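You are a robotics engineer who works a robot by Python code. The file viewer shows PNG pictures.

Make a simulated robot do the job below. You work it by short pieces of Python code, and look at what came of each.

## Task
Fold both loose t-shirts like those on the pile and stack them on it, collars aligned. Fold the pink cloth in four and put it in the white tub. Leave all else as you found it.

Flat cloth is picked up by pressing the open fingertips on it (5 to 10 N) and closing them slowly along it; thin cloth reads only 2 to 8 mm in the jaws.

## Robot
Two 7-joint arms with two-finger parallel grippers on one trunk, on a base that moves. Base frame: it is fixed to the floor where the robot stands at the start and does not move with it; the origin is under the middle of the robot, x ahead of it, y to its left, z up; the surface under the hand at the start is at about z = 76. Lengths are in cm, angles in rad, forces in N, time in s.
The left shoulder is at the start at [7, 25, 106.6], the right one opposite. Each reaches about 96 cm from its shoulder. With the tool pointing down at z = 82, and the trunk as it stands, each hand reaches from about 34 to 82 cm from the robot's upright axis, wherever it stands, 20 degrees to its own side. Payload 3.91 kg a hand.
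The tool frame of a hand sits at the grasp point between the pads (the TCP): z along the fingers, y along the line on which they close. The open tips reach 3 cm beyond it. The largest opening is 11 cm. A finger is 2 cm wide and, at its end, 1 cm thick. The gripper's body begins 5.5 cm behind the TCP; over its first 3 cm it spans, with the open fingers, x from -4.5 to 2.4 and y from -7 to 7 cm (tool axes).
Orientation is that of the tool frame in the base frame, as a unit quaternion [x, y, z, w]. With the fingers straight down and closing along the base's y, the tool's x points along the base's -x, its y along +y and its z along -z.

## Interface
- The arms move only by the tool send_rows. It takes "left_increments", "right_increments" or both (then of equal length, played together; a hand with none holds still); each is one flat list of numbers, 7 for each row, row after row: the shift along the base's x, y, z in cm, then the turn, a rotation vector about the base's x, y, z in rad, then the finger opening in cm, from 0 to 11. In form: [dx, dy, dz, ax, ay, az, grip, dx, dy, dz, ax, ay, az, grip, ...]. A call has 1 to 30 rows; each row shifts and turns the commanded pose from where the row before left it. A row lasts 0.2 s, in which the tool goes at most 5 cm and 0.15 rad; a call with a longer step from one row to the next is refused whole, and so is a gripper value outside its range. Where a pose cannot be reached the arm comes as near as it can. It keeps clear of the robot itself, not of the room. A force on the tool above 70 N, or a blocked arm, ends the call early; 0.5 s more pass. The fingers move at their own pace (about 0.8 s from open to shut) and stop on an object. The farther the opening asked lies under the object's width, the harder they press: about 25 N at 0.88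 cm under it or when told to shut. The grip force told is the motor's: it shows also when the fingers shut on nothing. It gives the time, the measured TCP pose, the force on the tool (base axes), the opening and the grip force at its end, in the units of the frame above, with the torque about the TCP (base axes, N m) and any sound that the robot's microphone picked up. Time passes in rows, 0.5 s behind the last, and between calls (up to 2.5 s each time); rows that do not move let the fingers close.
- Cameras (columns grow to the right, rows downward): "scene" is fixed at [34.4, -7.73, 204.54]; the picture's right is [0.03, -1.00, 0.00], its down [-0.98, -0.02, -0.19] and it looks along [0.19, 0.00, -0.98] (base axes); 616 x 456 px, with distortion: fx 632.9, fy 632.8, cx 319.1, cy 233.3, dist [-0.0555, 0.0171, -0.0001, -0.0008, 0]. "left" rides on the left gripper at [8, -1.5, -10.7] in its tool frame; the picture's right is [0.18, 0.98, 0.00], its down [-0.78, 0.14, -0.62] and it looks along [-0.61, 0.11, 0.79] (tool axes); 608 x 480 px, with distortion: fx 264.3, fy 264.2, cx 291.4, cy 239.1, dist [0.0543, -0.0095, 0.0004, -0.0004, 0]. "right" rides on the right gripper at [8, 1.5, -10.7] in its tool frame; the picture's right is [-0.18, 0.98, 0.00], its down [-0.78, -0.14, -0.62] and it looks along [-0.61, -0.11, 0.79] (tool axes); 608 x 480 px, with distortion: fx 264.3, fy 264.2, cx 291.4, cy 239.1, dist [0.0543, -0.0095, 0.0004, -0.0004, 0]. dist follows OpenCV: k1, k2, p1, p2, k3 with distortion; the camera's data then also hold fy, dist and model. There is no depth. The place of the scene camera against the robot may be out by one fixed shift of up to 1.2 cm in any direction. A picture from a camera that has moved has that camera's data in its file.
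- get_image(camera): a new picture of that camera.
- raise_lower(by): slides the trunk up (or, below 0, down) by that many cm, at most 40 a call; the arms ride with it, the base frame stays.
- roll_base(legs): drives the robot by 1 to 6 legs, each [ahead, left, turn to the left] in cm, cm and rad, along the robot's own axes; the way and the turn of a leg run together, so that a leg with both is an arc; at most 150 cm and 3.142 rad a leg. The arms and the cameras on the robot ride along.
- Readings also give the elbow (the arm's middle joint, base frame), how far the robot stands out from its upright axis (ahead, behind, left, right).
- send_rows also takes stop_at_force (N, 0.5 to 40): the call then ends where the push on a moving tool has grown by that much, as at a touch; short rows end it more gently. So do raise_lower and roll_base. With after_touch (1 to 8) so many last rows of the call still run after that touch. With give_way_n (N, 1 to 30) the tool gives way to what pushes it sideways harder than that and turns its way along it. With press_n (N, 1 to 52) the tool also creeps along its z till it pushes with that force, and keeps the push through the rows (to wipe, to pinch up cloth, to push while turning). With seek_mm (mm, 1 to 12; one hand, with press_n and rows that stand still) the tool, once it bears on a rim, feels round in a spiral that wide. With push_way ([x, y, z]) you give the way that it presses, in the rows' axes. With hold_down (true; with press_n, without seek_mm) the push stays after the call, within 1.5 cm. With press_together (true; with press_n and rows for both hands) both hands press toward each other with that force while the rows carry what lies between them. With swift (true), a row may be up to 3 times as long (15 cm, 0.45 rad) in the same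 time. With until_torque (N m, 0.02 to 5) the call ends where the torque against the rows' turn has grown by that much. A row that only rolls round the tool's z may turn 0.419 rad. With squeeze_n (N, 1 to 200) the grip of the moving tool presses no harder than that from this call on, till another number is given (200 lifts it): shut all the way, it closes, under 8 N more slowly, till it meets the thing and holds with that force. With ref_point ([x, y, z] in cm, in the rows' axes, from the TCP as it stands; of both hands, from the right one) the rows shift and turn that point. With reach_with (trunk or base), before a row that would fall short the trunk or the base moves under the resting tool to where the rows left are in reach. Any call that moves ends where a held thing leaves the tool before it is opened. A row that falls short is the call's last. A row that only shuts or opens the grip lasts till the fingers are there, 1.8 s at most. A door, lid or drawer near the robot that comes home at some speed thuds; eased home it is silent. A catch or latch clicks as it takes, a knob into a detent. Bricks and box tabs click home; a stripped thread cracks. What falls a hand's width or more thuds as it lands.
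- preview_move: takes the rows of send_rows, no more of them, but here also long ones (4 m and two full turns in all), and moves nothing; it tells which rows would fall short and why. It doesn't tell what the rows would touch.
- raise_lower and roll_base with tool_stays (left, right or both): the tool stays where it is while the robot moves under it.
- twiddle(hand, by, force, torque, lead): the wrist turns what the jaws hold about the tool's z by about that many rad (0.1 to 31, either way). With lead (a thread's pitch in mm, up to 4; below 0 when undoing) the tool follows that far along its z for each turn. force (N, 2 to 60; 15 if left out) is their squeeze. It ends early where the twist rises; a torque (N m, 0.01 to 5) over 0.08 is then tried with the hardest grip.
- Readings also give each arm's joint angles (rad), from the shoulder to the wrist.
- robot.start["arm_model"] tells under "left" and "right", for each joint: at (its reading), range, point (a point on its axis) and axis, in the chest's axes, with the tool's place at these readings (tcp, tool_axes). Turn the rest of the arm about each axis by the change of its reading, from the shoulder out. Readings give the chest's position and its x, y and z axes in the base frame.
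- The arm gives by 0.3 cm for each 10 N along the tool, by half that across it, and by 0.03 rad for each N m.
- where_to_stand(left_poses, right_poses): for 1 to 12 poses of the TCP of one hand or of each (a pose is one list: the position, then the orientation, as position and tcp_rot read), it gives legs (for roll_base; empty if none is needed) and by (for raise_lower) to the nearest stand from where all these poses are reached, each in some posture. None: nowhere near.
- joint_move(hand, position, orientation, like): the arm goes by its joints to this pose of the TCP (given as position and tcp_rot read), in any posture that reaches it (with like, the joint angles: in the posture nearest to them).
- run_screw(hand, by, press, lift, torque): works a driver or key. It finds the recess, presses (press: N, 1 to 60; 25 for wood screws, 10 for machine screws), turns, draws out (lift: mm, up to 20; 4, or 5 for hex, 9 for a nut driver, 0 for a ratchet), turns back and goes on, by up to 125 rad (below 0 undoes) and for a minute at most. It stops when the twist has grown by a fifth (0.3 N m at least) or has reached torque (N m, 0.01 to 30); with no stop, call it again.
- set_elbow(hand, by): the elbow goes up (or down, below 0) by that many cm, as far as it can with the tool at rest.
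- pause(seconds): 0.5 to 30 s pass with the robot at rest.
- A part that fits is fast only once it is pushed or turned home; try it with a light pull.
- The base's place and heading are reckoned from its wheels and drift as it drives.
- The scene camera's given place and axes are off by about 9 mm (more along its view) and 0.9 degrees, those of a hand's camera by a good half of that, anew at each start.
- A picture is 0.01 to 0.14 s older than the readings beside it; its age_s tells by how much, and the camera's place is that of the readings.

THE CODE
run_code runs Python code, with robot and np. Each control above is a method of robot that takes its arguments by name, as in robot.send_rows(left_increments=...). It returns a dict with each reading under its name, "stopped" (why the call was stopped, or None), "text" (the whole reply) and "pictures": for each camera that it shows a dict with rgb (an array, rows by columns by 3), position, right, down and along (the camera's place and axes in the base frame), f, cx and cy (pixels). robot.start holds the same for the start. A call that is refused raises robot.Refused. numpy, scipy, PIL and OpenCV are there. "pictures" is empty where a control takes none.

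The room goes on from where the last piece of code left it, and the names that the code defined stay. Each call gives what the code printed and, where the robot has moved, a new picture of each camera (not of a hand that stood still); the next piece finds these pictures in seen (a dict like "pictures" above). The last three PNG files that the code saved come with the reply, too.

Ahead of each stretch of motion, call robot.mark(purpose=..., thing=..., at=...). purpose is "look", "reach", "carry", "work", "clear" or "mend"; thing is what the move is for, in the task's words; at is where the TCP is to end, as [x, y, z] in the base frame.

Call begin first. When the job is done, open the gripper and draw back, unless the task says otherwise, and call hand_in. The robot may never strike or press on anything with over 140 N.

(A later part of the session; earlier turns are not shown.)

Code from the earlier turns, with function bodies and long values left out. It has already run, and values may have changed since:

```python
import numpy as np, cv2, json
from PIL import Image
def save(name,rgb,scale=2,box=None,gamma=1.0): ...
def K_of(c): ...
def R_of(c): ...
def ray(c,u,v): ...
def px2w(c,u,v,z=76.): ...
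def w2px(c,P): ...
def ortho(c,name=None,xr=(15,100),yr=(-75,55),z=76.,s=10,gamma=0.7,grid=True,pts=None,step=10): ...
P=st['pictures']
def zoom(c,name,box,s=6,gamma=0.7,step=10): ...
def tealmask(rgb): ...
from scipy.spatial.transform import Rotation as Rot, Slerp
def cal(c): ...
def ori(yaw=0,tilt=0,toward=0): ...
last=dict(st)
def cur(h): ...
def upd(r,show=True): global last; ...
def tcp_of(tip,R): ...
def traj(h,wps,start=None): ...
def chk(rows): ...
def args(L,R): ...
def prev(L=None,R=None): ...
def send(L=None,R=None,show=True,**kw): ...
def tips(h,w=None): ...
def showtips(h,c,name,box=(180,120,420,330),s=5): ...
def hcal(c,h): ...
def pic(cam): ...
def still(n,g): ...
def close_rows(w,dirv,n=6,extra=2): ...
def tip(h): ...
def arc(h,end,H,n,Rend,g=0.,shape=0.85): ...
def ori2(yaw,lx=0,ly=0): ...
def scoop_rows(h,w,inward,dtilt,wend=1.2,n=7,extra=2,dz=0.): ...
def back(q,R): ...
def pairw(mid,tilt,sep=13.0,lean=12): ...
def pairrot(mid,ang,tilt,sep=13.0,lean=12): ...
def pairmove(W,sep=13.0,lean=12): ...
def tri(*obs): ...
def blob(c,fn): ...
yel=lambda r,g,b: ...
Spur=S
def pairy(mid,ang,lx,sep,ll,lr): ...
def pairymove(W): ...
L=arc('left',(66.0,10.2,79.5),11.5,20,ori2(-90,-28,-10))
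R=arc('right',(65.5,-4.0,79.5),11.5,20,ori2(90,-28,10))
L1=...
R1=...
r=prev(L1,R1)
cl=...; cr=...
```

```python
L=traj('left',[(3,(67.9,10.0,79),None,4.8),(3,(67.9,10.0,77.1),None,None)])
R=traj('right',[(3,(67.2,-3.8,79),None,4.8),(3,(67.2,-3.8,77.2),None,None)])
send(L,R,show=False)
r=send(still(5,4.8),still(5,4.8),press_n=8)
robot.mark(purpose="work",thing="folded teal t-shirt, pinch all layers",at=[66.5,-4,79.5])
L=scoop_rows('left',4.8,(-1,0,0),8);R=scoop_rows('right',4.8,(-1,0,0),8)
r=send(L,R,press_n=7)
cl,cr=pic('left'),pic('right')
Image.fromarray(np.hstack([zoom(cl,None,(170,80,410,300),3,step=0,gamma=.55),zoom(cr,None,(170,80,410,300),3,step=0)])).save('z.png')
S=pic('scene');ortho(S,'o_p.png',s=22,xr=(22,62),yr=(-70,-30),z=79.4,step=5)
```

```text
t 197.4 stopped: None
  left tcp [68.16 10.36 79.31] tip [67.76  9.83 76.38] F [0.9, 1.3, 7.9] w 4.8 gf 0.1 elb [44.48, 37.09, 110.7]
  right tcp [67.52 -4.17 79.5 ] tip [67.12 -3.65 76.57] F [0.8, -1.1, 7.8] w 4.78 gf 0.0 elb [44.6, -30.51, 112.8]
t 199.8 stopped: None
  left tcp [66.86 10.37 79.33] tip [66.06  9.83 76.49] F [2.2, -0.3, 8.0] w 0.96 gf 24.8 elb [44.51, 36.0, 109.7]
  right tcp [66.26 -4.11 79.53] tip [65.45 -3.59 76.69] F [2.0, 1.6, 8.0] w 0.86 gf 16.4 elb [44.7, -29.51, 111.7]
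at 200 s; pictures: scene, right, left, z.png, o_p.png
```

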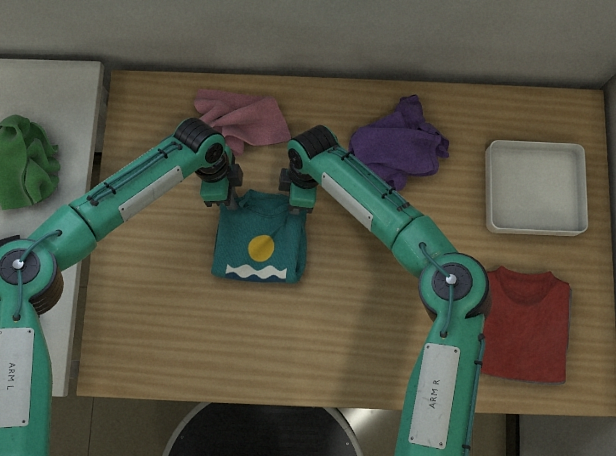

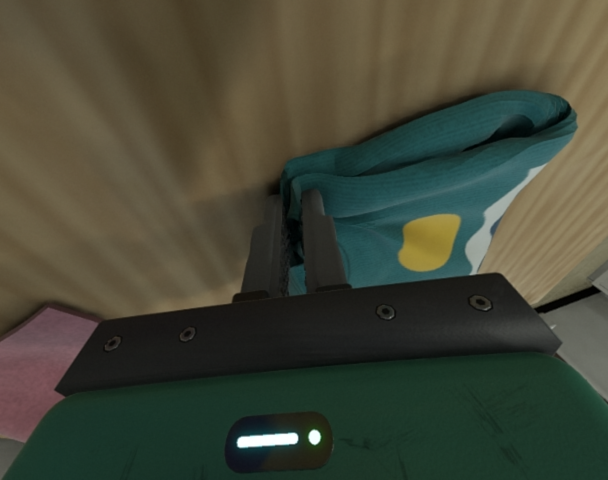

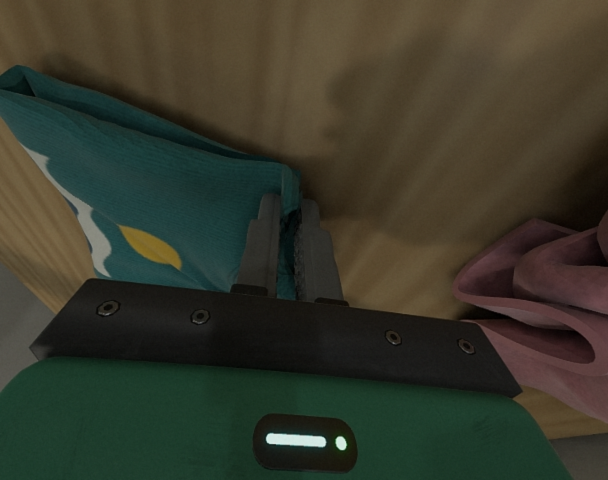

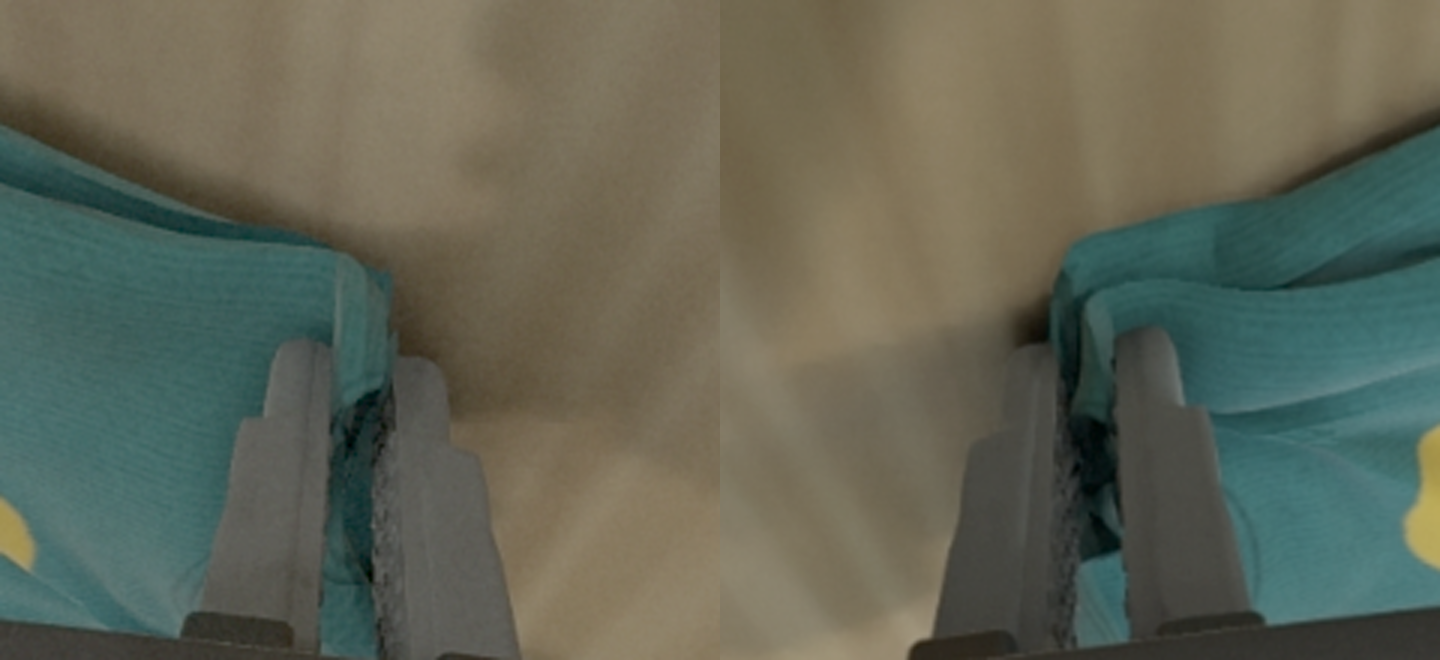

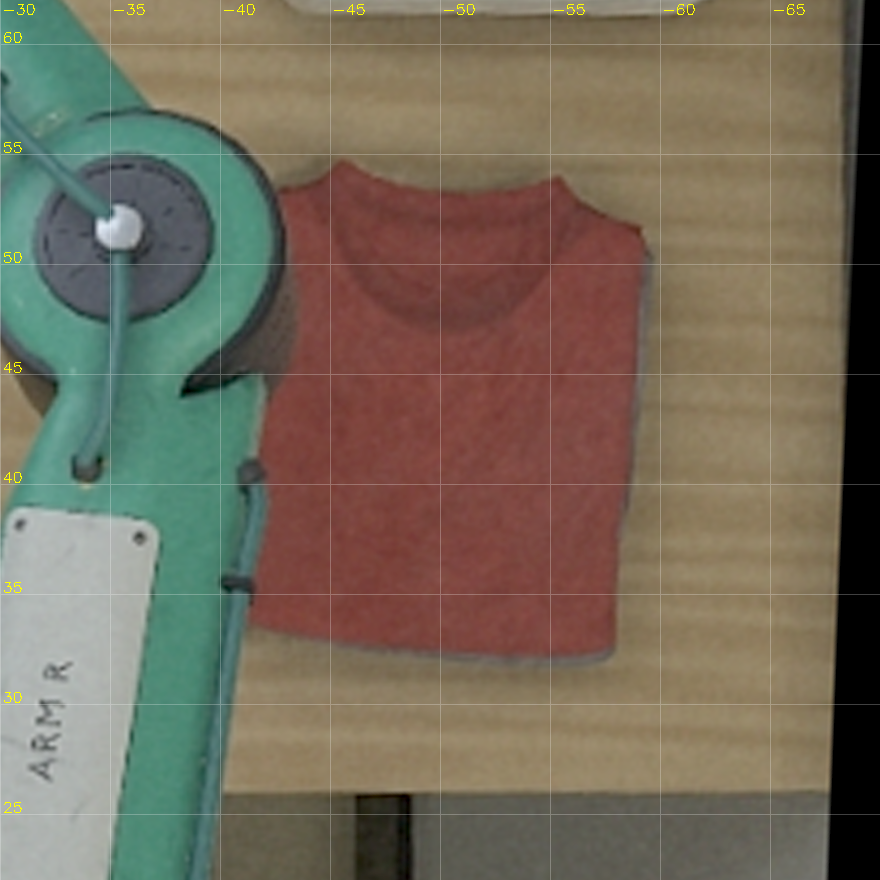

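```python
def mk_back(B0,B1,phi):
    Rb=Rot.from_euler('z',phi,degrees=True); B0=np.array([*B0,0.]);B1=np.array([*B1,0.])
    return lambda q,R:(Rb.inv().apply(np.array(q,float)-B1)+B0,Rb.inv()*R)
bk=mk_back((-0.88,4.18),(2,3.5),-30)
SEP=13.45
Wlift=[(5,(62,3.1,84),-2.6,-10,SEP,10,10,0),(5,(57,2,94),5,-12,SEP,13,6,0)]
Wworld=[(6,(44,-31,100.5),-2.6,-22,SEP,18,0,0),(6,(35,-49.9,98.5),-2.6,-32,SEP,22,-4,0),(4,(41,-49.9,90),-2.6,-32,SEP,22,-4,0),(4,(48.4,-49.9,82),-2.6,-26,SEP,22,-4,0)]
wl=[(w[0],*pairy(*w[1:7])[0],0) for w in Wlift]+[(w[0],*bk(*pairy(*w[1:7])[0]),0) for w in Wworld]
wr=[(w[0],*pairy(*w[1:7])[1],0) for w in Wlift]+[(w[0],*bk(*pairy(*w[1:7])[1]),0) for w in Wworld]
for a,b in zip(wl,wr): print(a[1].round(1),b[1].round(1))
r=prev(traj('left',wl),traj('right',wr))
if 'every row is in reach' in r['text']:
    robot.mark(purpose="carry",thing="folded teal t-shirt",at=[50,-57,84.5])
    r=send(traj('left',wl[:3]),traj('right',wr[:3]))
```

```text
[62.3  9.8 84. ] [61.7 -3.6 84. ]
[56.4  8.7 94. ] [57.6 -4.7 94. ]
[ 49.6   1.3 100.5] [ 55.8 -10.7 100.5]
[ 51.3 -19.6  98.5] [ 57.5 -31.5  98.5]
[ 56.5 -16.6  90. ] [ 62.7 -28.5  90. ]
[ 62.9 -12.9  82. ] [ 69.1 -24.8  82. ]
[(np.float64(4.73), np.float64(0.076), 30), (np.float64(4.76), np.float64(0.078), 30)]
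every row is in reach
t 203.5 stopped: None
  left tcp [ 50.09   2.55 102.8 ] tip [ 49.55   1.25 100.15] F [0.3, -1.0, -0.8] w 0.89 gf 23.9 elb [41.98, 46.1, 122.31]
  right tcp [ 56.65 -10.2  102.92] tip [ 55.64 -10.71 100.14] F [0.2, 1.9, -0.7] w 0.67 gf 10.9 elb [41.81, -36.99, 126.99]
at 204 s; pictures: scene, right, left
```

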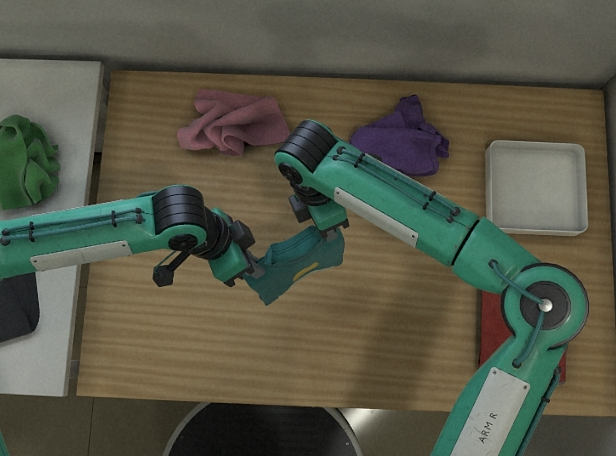

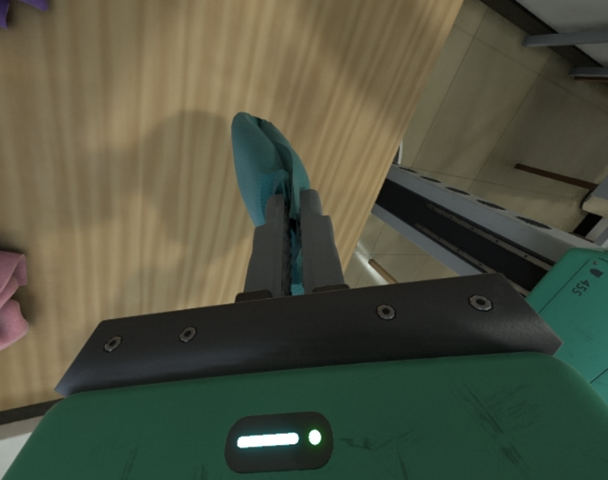

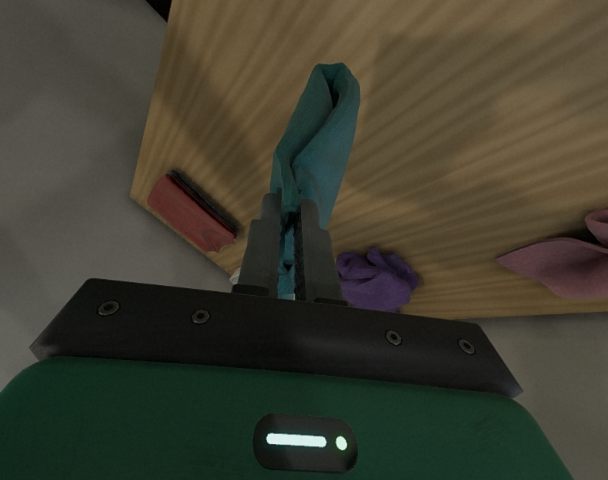

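```python
r=upd(robot.roll_base(legs=[[3.0,0.1,-0.524]])); print(r['robot x, y, heading'])
L,R=pairymove([(4,(39,-42,100),-2.6,-30,SEP,20,-2,0),(5,(35,-49.9,98.3),-2.6,-34,SEP,22,-4,0)])
r=prev(L,R)
if 'every row is in reach' in r['text']:
    r=send(L,R)
    S=pic('scene');ortho(S,'o_p.png',s=22,xr=(22,62),yr=(-70,-30),z=80.5,step=5)
    cl,cr=pic('left'),pic('right')
    a=ortho(cl,None,s=16,xr=(22,62),yr=(-72,-32),z=79.4,step=5,gamma=.5);b=ortho(cr,None,s=16,xr=(22,62),yr=(-72,-32),z=79.4,step=5,gamma=.6)
    Image.fromarray(np.hstack([a,b])).save('o.png')
```

```text
t 206.4 stopped: None
  left tcp [ 45.3  -23.51 102.81] tip [ 44.18 -24.36 100.16] F [-0.2, -0.8, -0.6] w 0.89 gf 23.3 elb [60.32, 18.11, 122.4]
  right tcp [ 44.51 -37.89 102.93] tip [ 43.38 -37.82 100.15] F [0.9, 1.0, -0.5] w 0.67 gf 10.6 elb [18.2, -53.7, 127.0]
[2.08, 3.05, -0.532]
[(np.float64(3.38), np.float64(0.036), 9), (np.float64(3.34), np.float64(0.036), 9)]
every row is in reach
t 209.3 stopped: None
  left tcp [ 36.87 -42.25 100.57] tip [ 35.27 -43.3   98.26] F [-0.2, -1.0, -0.6] w 0.89 gf 22.4 elb [54.89, 0.81, 116.91]
  right tcp [ 36.37 -56.57 100.71] tip [ 34.69 -56.72  98.23] F [1.1, 1.1, -0.4] w 0.67 gf 10.6 elb [11.0, -57.8, 126.81]
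at 211 s; pictures: scene, right, left, o_p.png, o.png
```

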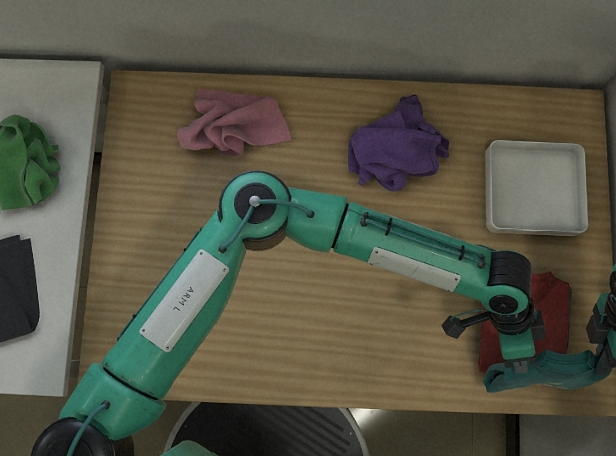

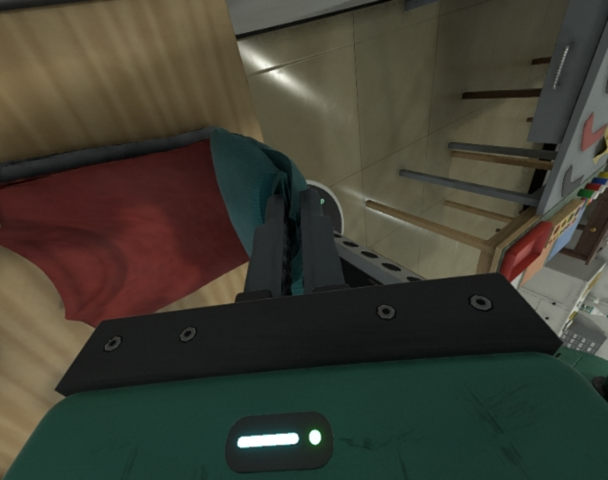

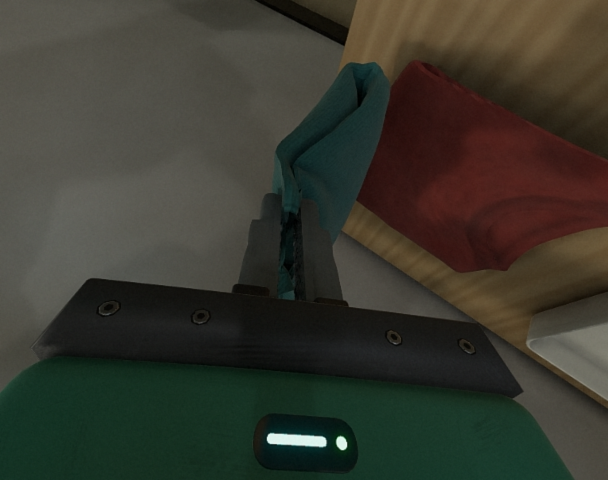

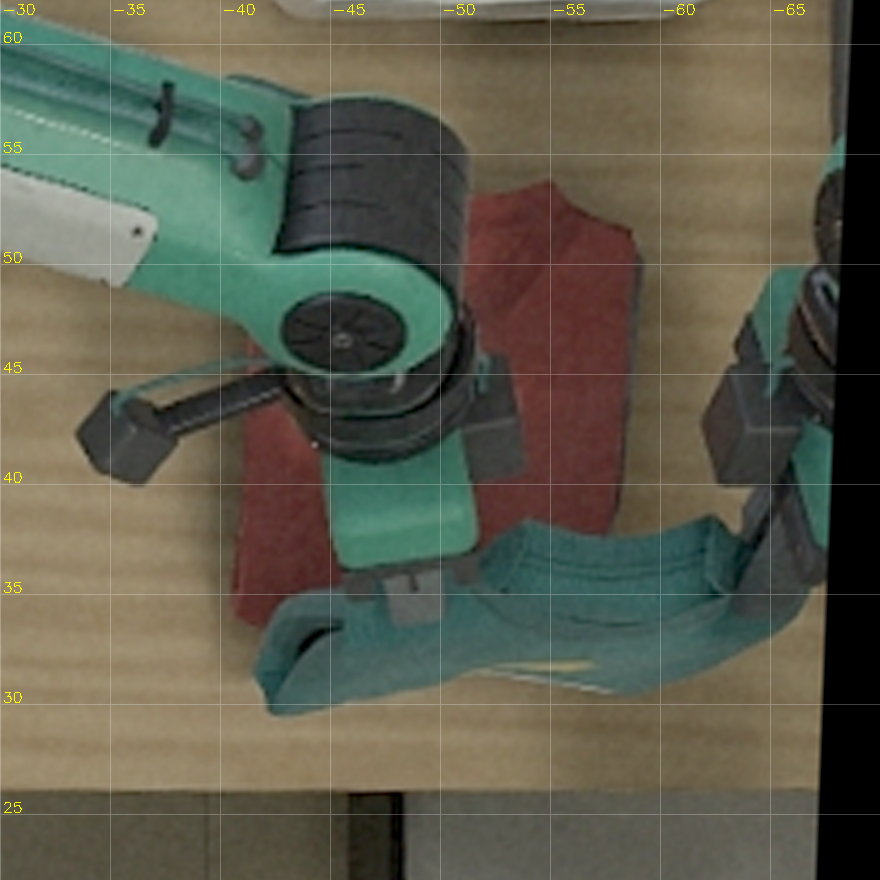

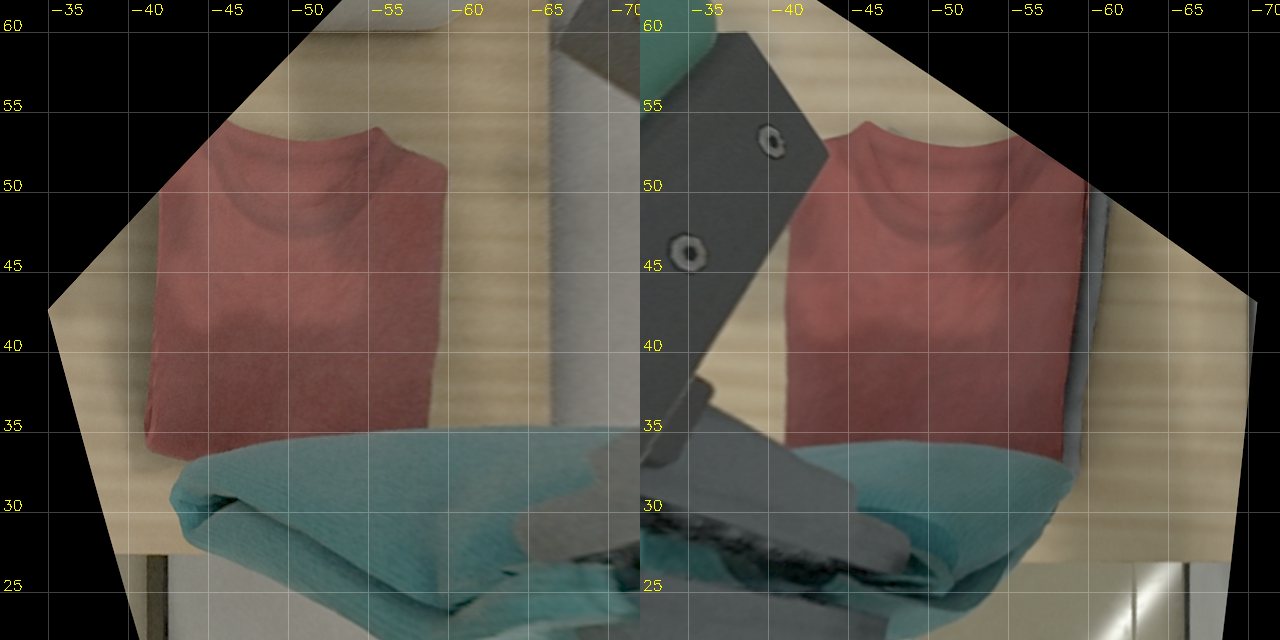

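```python
L,R=pairymove([(3,(37.3,-49.9,95.4),-2.6,-34,SEP,22,-4,0),(3,(42,-49.9,91.6),-2.6,-33,SEP,22,-4,0),(3,(46,-50,86.6),-2.6,-32,SEP,22,-4,0),(4,(48.3,-50,82.2),-2.6,-30,SEP,22,-4,0)])
r=prev(L,R)
if 'every row is in reach' in r['text']:
    r=send(L,R)
    S=pic('scene');ortho(S,'o_p.png',s=22,xr=(22,62),yr=(-70,-30),z=81.2,step=5)
    cl,cr=pic('left'),pic('right')
```

```text
[(np.float64(2.27), np.float64(0.009), 13), (np.float64(2.27), np.float64(0.009), 13)]
every row is in reach
t 214.1 stopped: None
  left tcp [ 50.05 -42.19  84.58] tip [ 48.61 -43.24  82.17] F [-0.1, -0.5, 0.2] w 0.89 gf 23.3 elb [53.19, 0.5, 108.41]
  right tcp [ 49.5  -56.66  84.82] tip [ 47.99 -56.77  82.23] F [0.7, 0.7, 0.5] w 0.67 gf 11.0 elb [24.71, -48.91, 114.78]
at 216 s; pictures: scene, right, left, o_p.png
```

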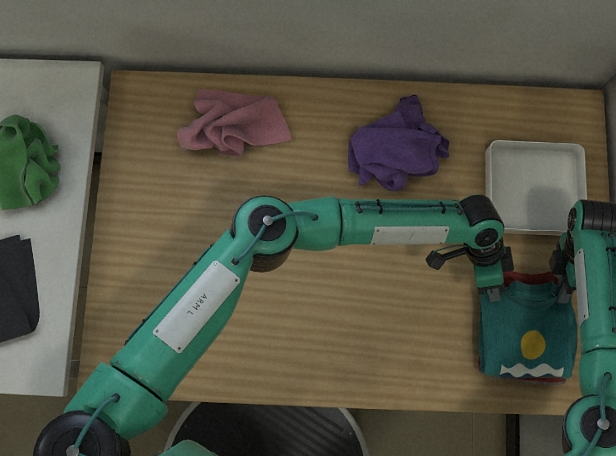

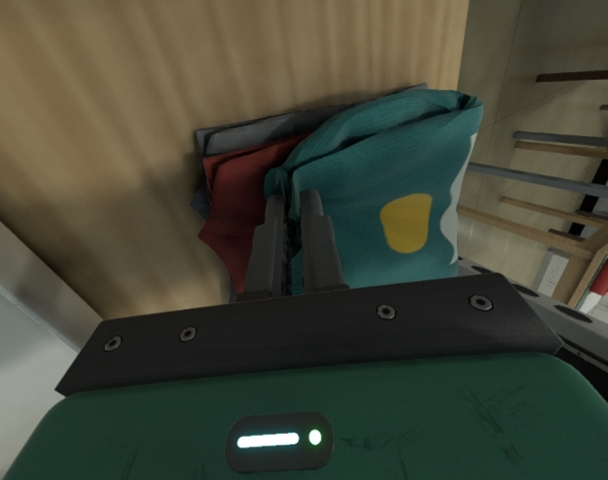

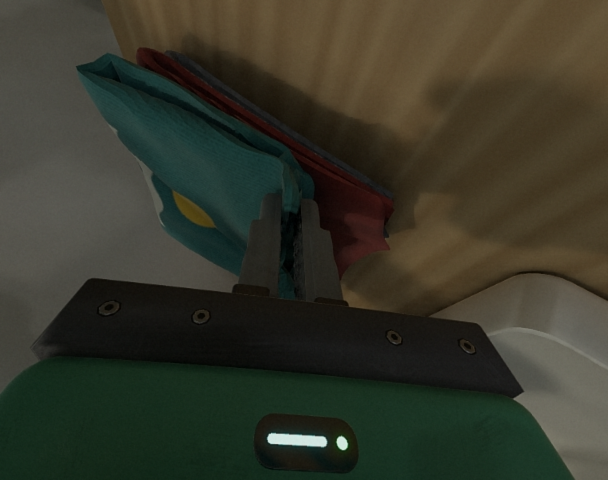

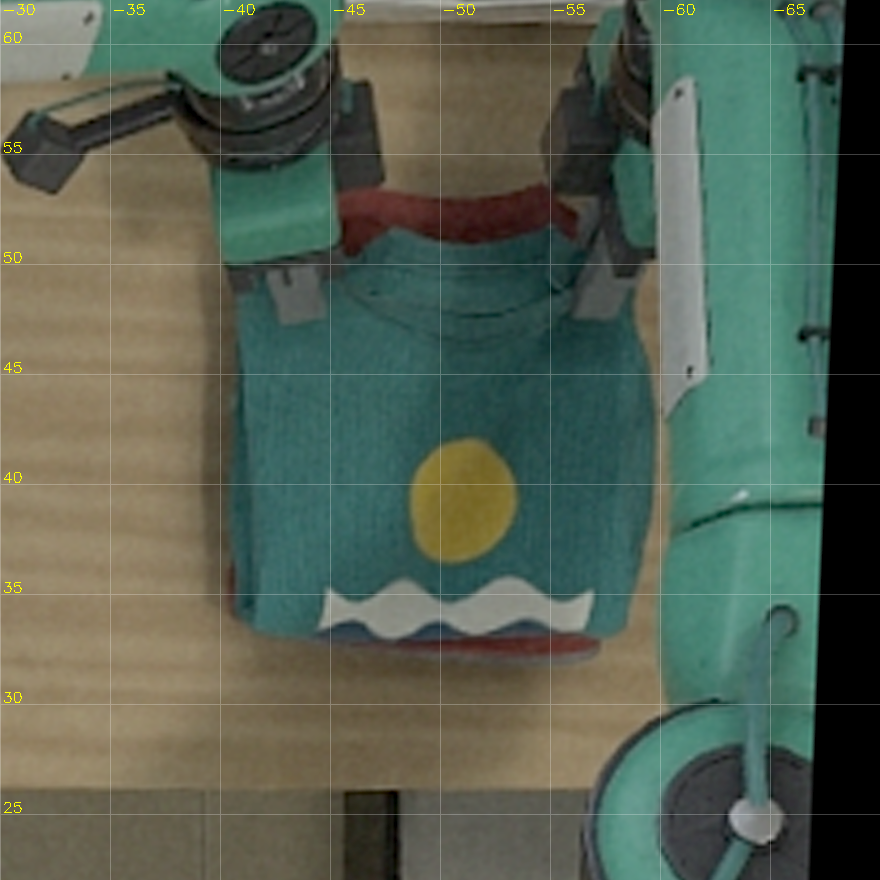

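```python
robot.mark(purpose="clear",thing="folded teal t-shirt",at=[58,-47,95])
L,R=pairymove([(2,(48.7,-50,81.9),-2.6,-30,SEP+.4,22,-4,0),(3,(49,-50,82.1),-2.6,-30,SEP+.4,22,-4,3.0),(4,(53.2,-50,81.9),-2.6,-16,SEP,22,-4,3.0),(3,(55,-49,87),-2.6,-8,SEP+1,20,-4,3.5)])
r=prev(L,R)
if 'every row is in reach' in r['text']:
    r=send(L,R,show=False)
    L=traj('left',[(9,(56,-12,95),ori2(-70,10,-10),4)]);R=traj('right',[(9,(56,-41,93),ori2(30,15,-8),4)])
    r=prev(L,R)
    r=send(L,R)
    S=pic('scene');ortho(S,'o_p.png',s=22,xr=(22,62),yr=(-70,-30),z=81.2,step=5)
    cl,cr=pic('left'),pic('right')
```

```text
[(np.float64(2.57), np.float64(0.061), 12), (np.float64(2.47), np.float64(0.061), 12)]
every row is in reach
[(np.float64(3.4), np.float64(0.053), 9), (np.float64(1.88), np.float64(0.124), 9)]
every row is in reach
t 223.6 stopped: None
  left tcp [ 55.42 -11.5   97.88] tip [ 55.93 -12.01  94.97] F [0.0, -0.1, -0.2] w 3.89 gf 0.0 elb [59.0, 26.21, 128.68]
  right tcp [ 55.32 -40.47  95.84] tip [ 56.07 -40.9   92.97] F [0.0, 0.2, -0.6] w 3.91 gf 0.0 elb [19.01, -53.0, 127.18]
at 224 s; pictures: scene, right, left, o_p.png
```

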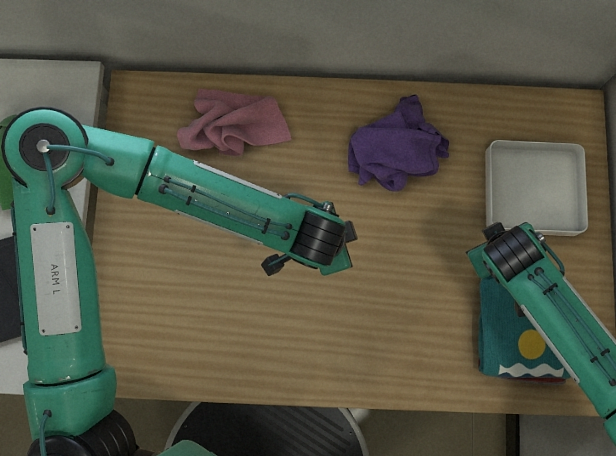

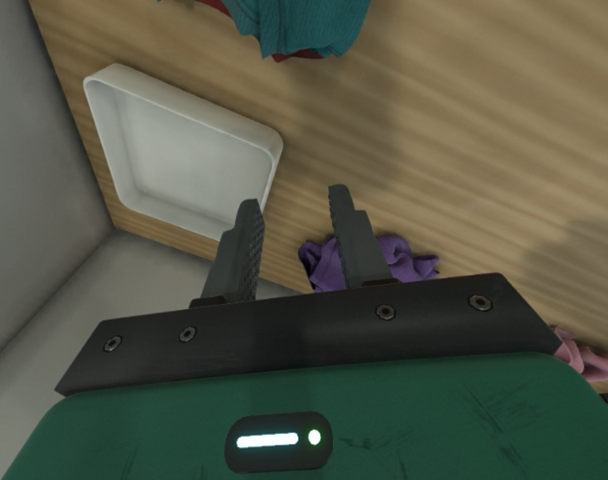

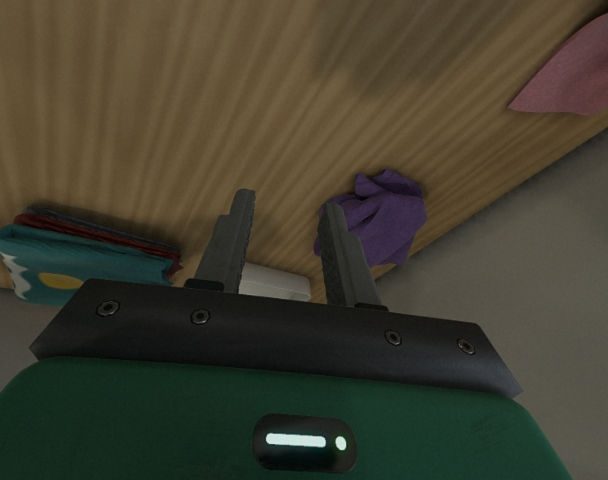

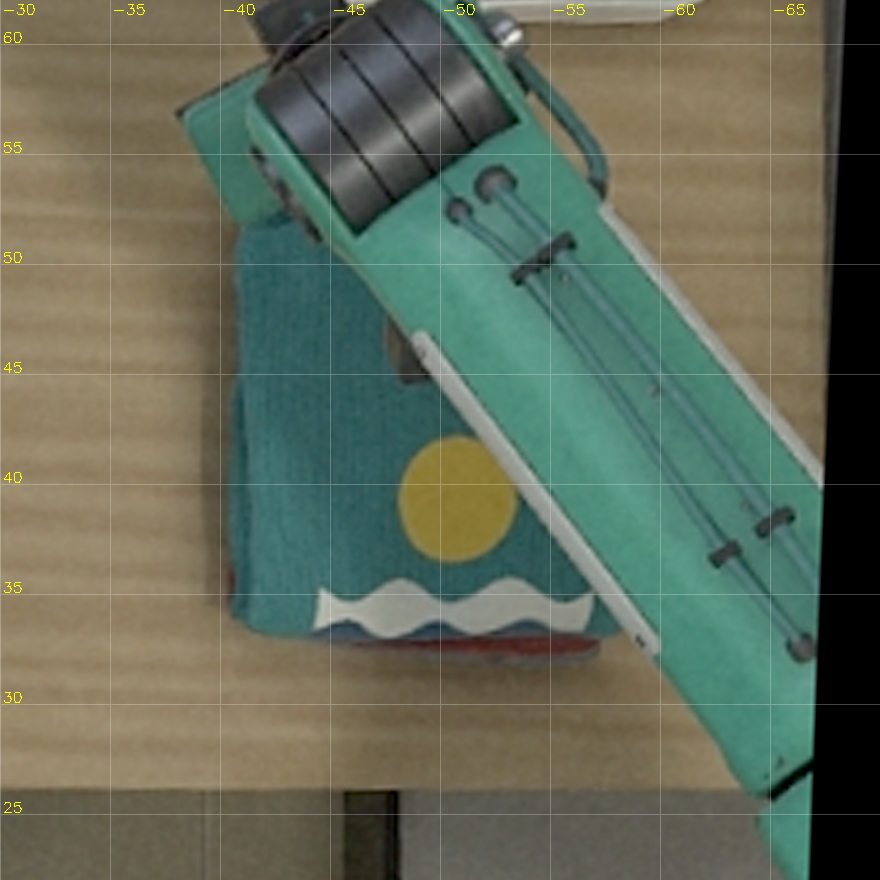

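```python
robot.mark(purpose="reach",thing="purple t-shirt, shoulder",at=[82,-30,83])
r=upd(robot.roll_base(legs=[[-0.3,-1.0,0.532]])); print(r['robot x, y, heading'])
R=traj('right',[(11,(82,-28,89),ori2(0,18,0),4.5)])
L=traj('left',[(11,(57,20,93),ori2(-20,5,-8),4)])
r=prev(L,R)
if 'every row is in reach' in r['text']:
    r=send(L,R)
    S=pic('scene');ortho(S,'o_p.png',s=22,xr=(22,62),yr=(-70,-30),z=81.2,step=5)
    cr=pic('right');zoom(cr,'z.png',(120,20,520,300),3.5,gamma=.55,step=20)
    ortho(cr,'o.png',s=32,xr=(66,96),yr=(-40,-10),z=79,step=2,gamma=0.55)
```

```text
t 225.6 stopped: None
  left tcp [55.14 16.49 97.88] tip [55.84 16.31 94.97] F [-0.1, -0.2, -0.3] w 3.89 gf 0.0 elb [39.22, 51.01, 128.7]
  right tcp [69.61 -8.61 95.79] tip [70.47 -8.59 92.92] F [-0.1, 0.9, -0.8] w 3.91 gf 0.0 elb [44.51, -37.79, 127.11]
[1.32, 2.46, -0.003]
[(np.float64(0.43), np.float64(0.037), 11), (np.float64(2.08), np.float64(0.094), 11)]
every row is in reach
t 228.8 stopped: None
  left tcp [56.73 20.41 96.02] tip [56.99 19.99 93.06] F [-0.3, 0.0, -0.4] w 3.89 gf 0.1 elb [37.4, 54.09, 125.79]
  right tcp [ 81.05 -27.98  91.84] tip [ 81.97 -27.97  88.99] F [-0.4, 0.3, -0.7] w 4.51 gf 0.0 elb [42.71, -43.09, 121.3]
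at 229 s; pictures: scene, right, left, o_p.png, z.png, o.png
```

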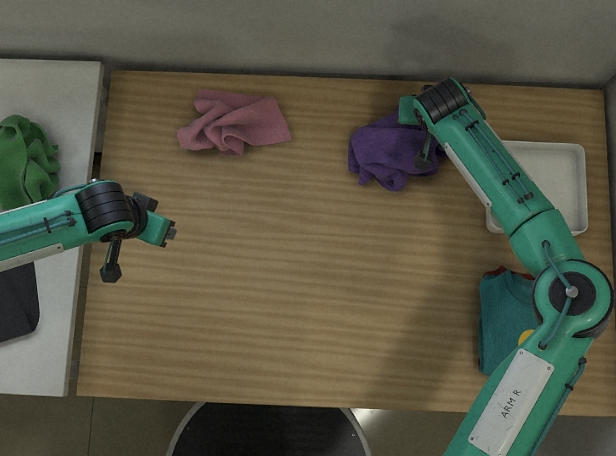

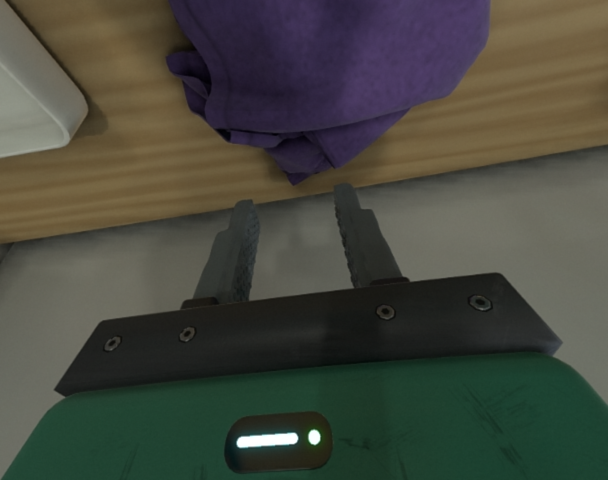

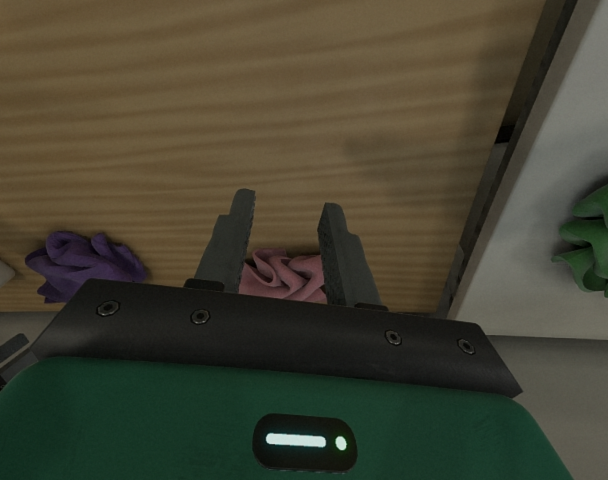

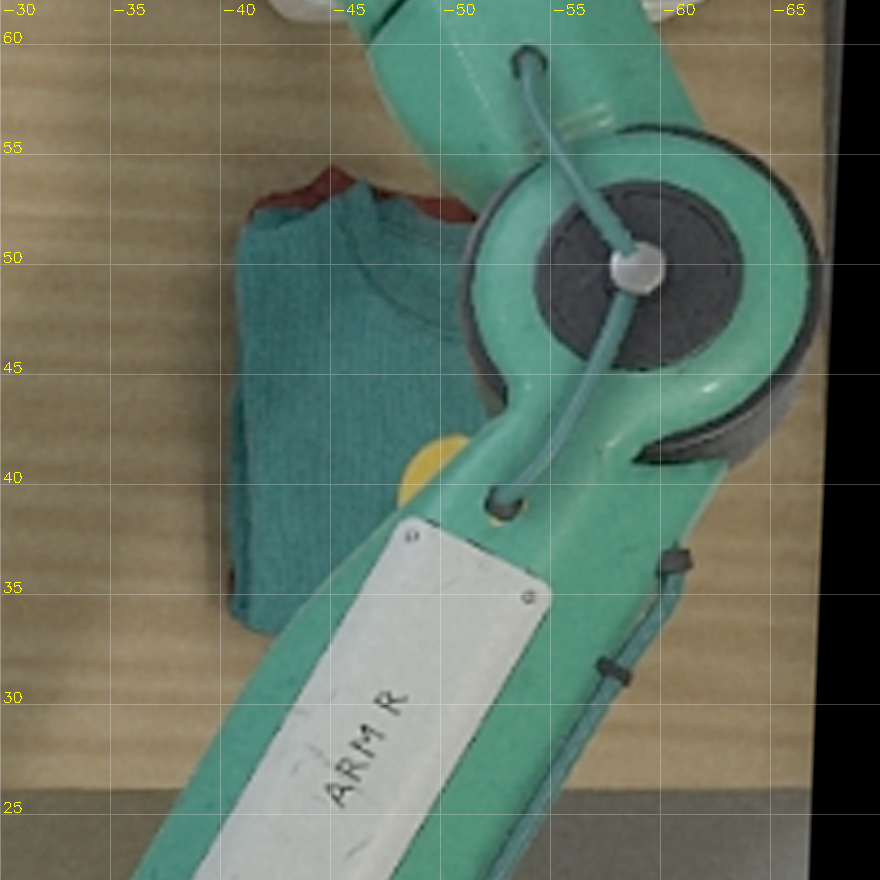

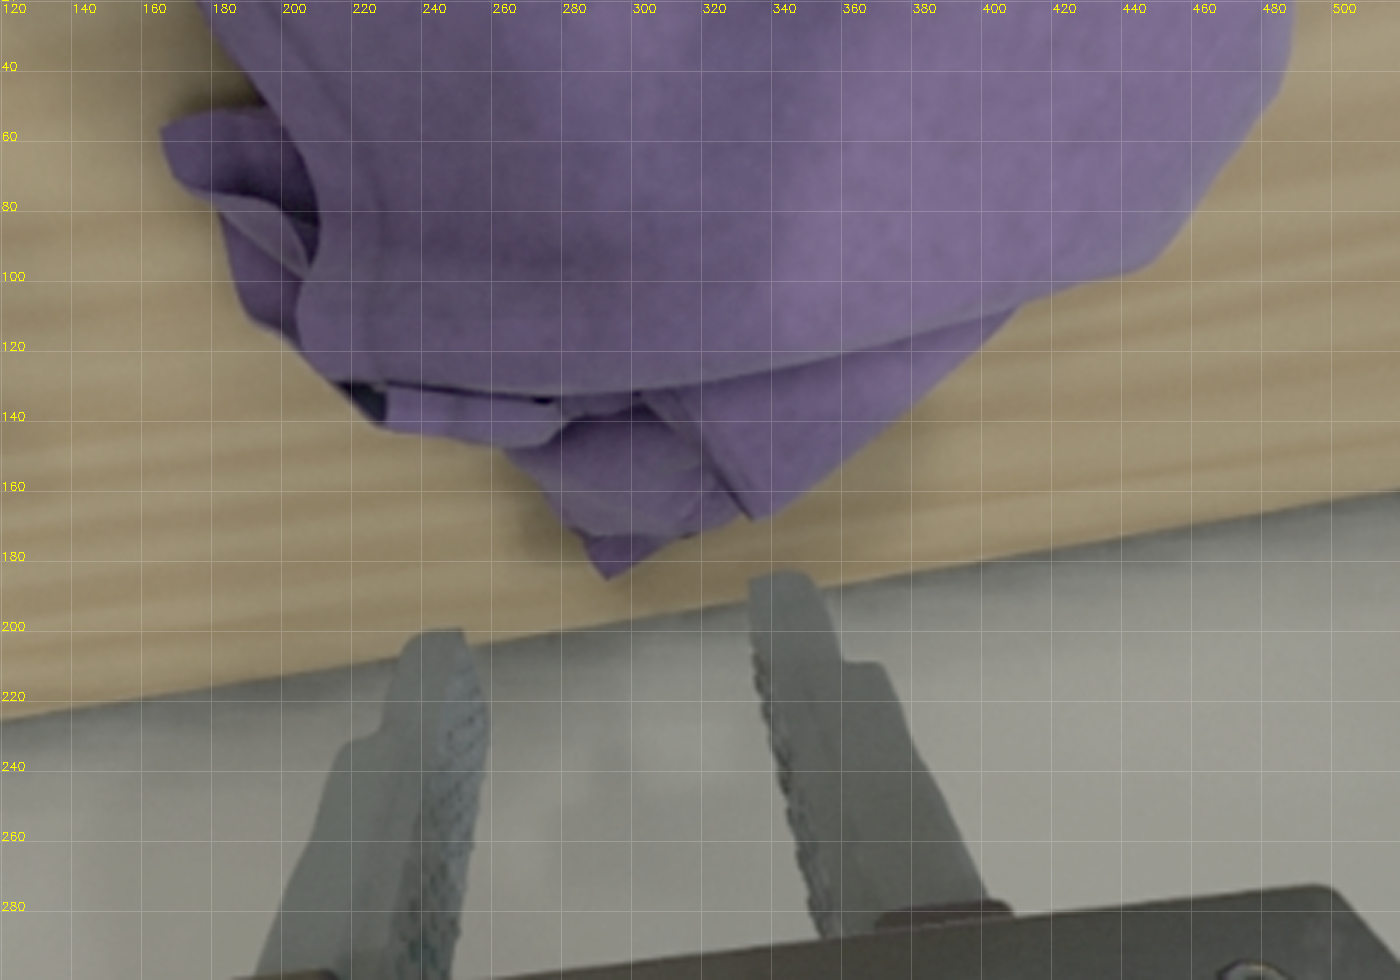

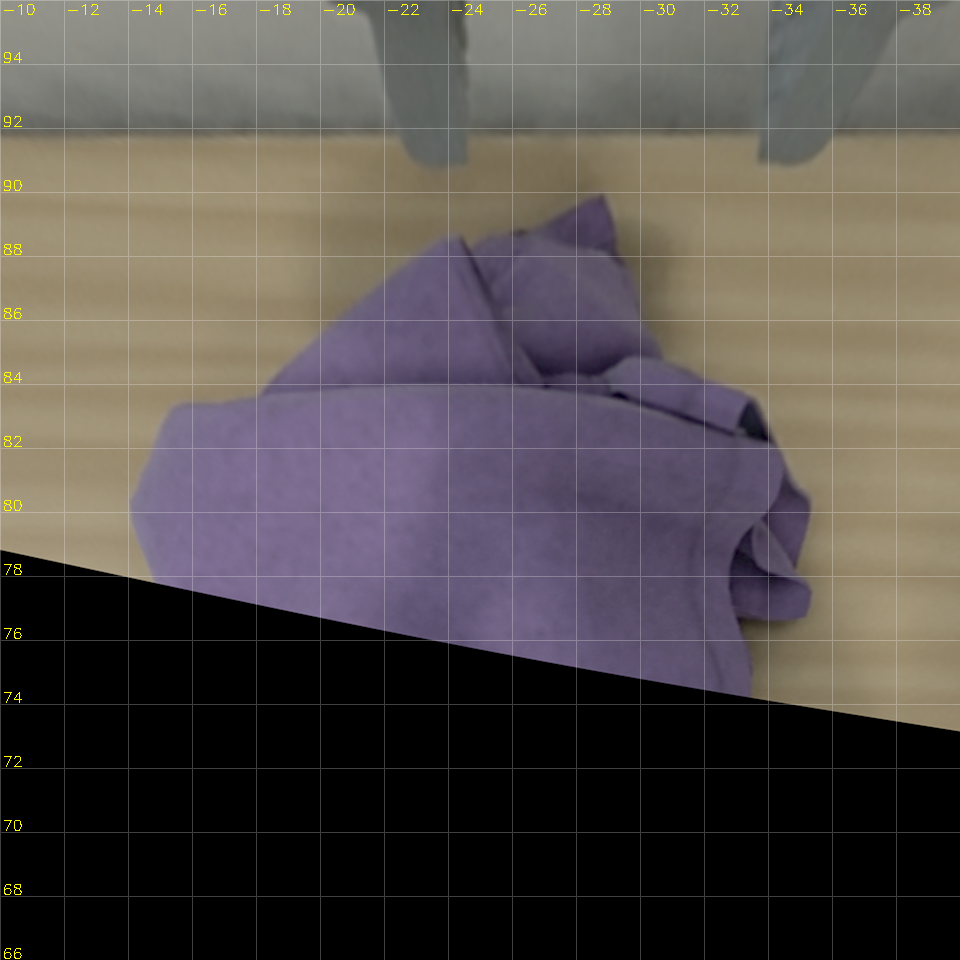

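```python
def picavg(cam,n=6):
    cs=[pic(cam) for _ in range(n)]; c=dict(cs[0]); c['rgb']=np.mean([np.array(x['rgb'],float) for x in cs],0); return c
def enh(c,name,box,s=5,step=20,sig=6,k=2.2):
    a=np.array(c['rgb'],float)[box[1]:box[3],box[0]:box[2]]
    a=cv2.resize(a,None,fx=s,fy=s,interpolation=cv2.INTER_CUBIC).clip(1,255)
    g=np.log(a.mean(2)+4); d=(g-cv2.GaussianBlur(g,(0,0),sig*s)).clip(-.35,.35)
    b=(255*(a/255)**0.55*np.exp(k*d)[...,None]).clip(0,255).astype(np.uint8).copy()
    if step:
        for u in range(int(np.ceil(box[0]/step)*step),box[2],step): cv2.putText(b,'|'+str(u),(int((u-box[0]+.5)*s)-2,12),0,0.45,(255,255,0),1)
        for v in range(int(np.ceil(box[1]/step)*step),box[3],step): cv2.putText(b,'-'+str(v),(0,int((v-box[1]+.5)*s)+4),0,0.45,(255,255,0),1)
    if name: Image.fromarray(b).save(name)
    return b
cr=picavg('right')
enh(cr,'a.png',(150,0,430,200),5)
enh(P['right'],'b.png',(215,200,395,310),7)
enh(Spur,'c.png',(338,88,458,198),9,step=10,sig=4)
```

```text
at 229 s; pictures: a.png, b.png, c.png
```

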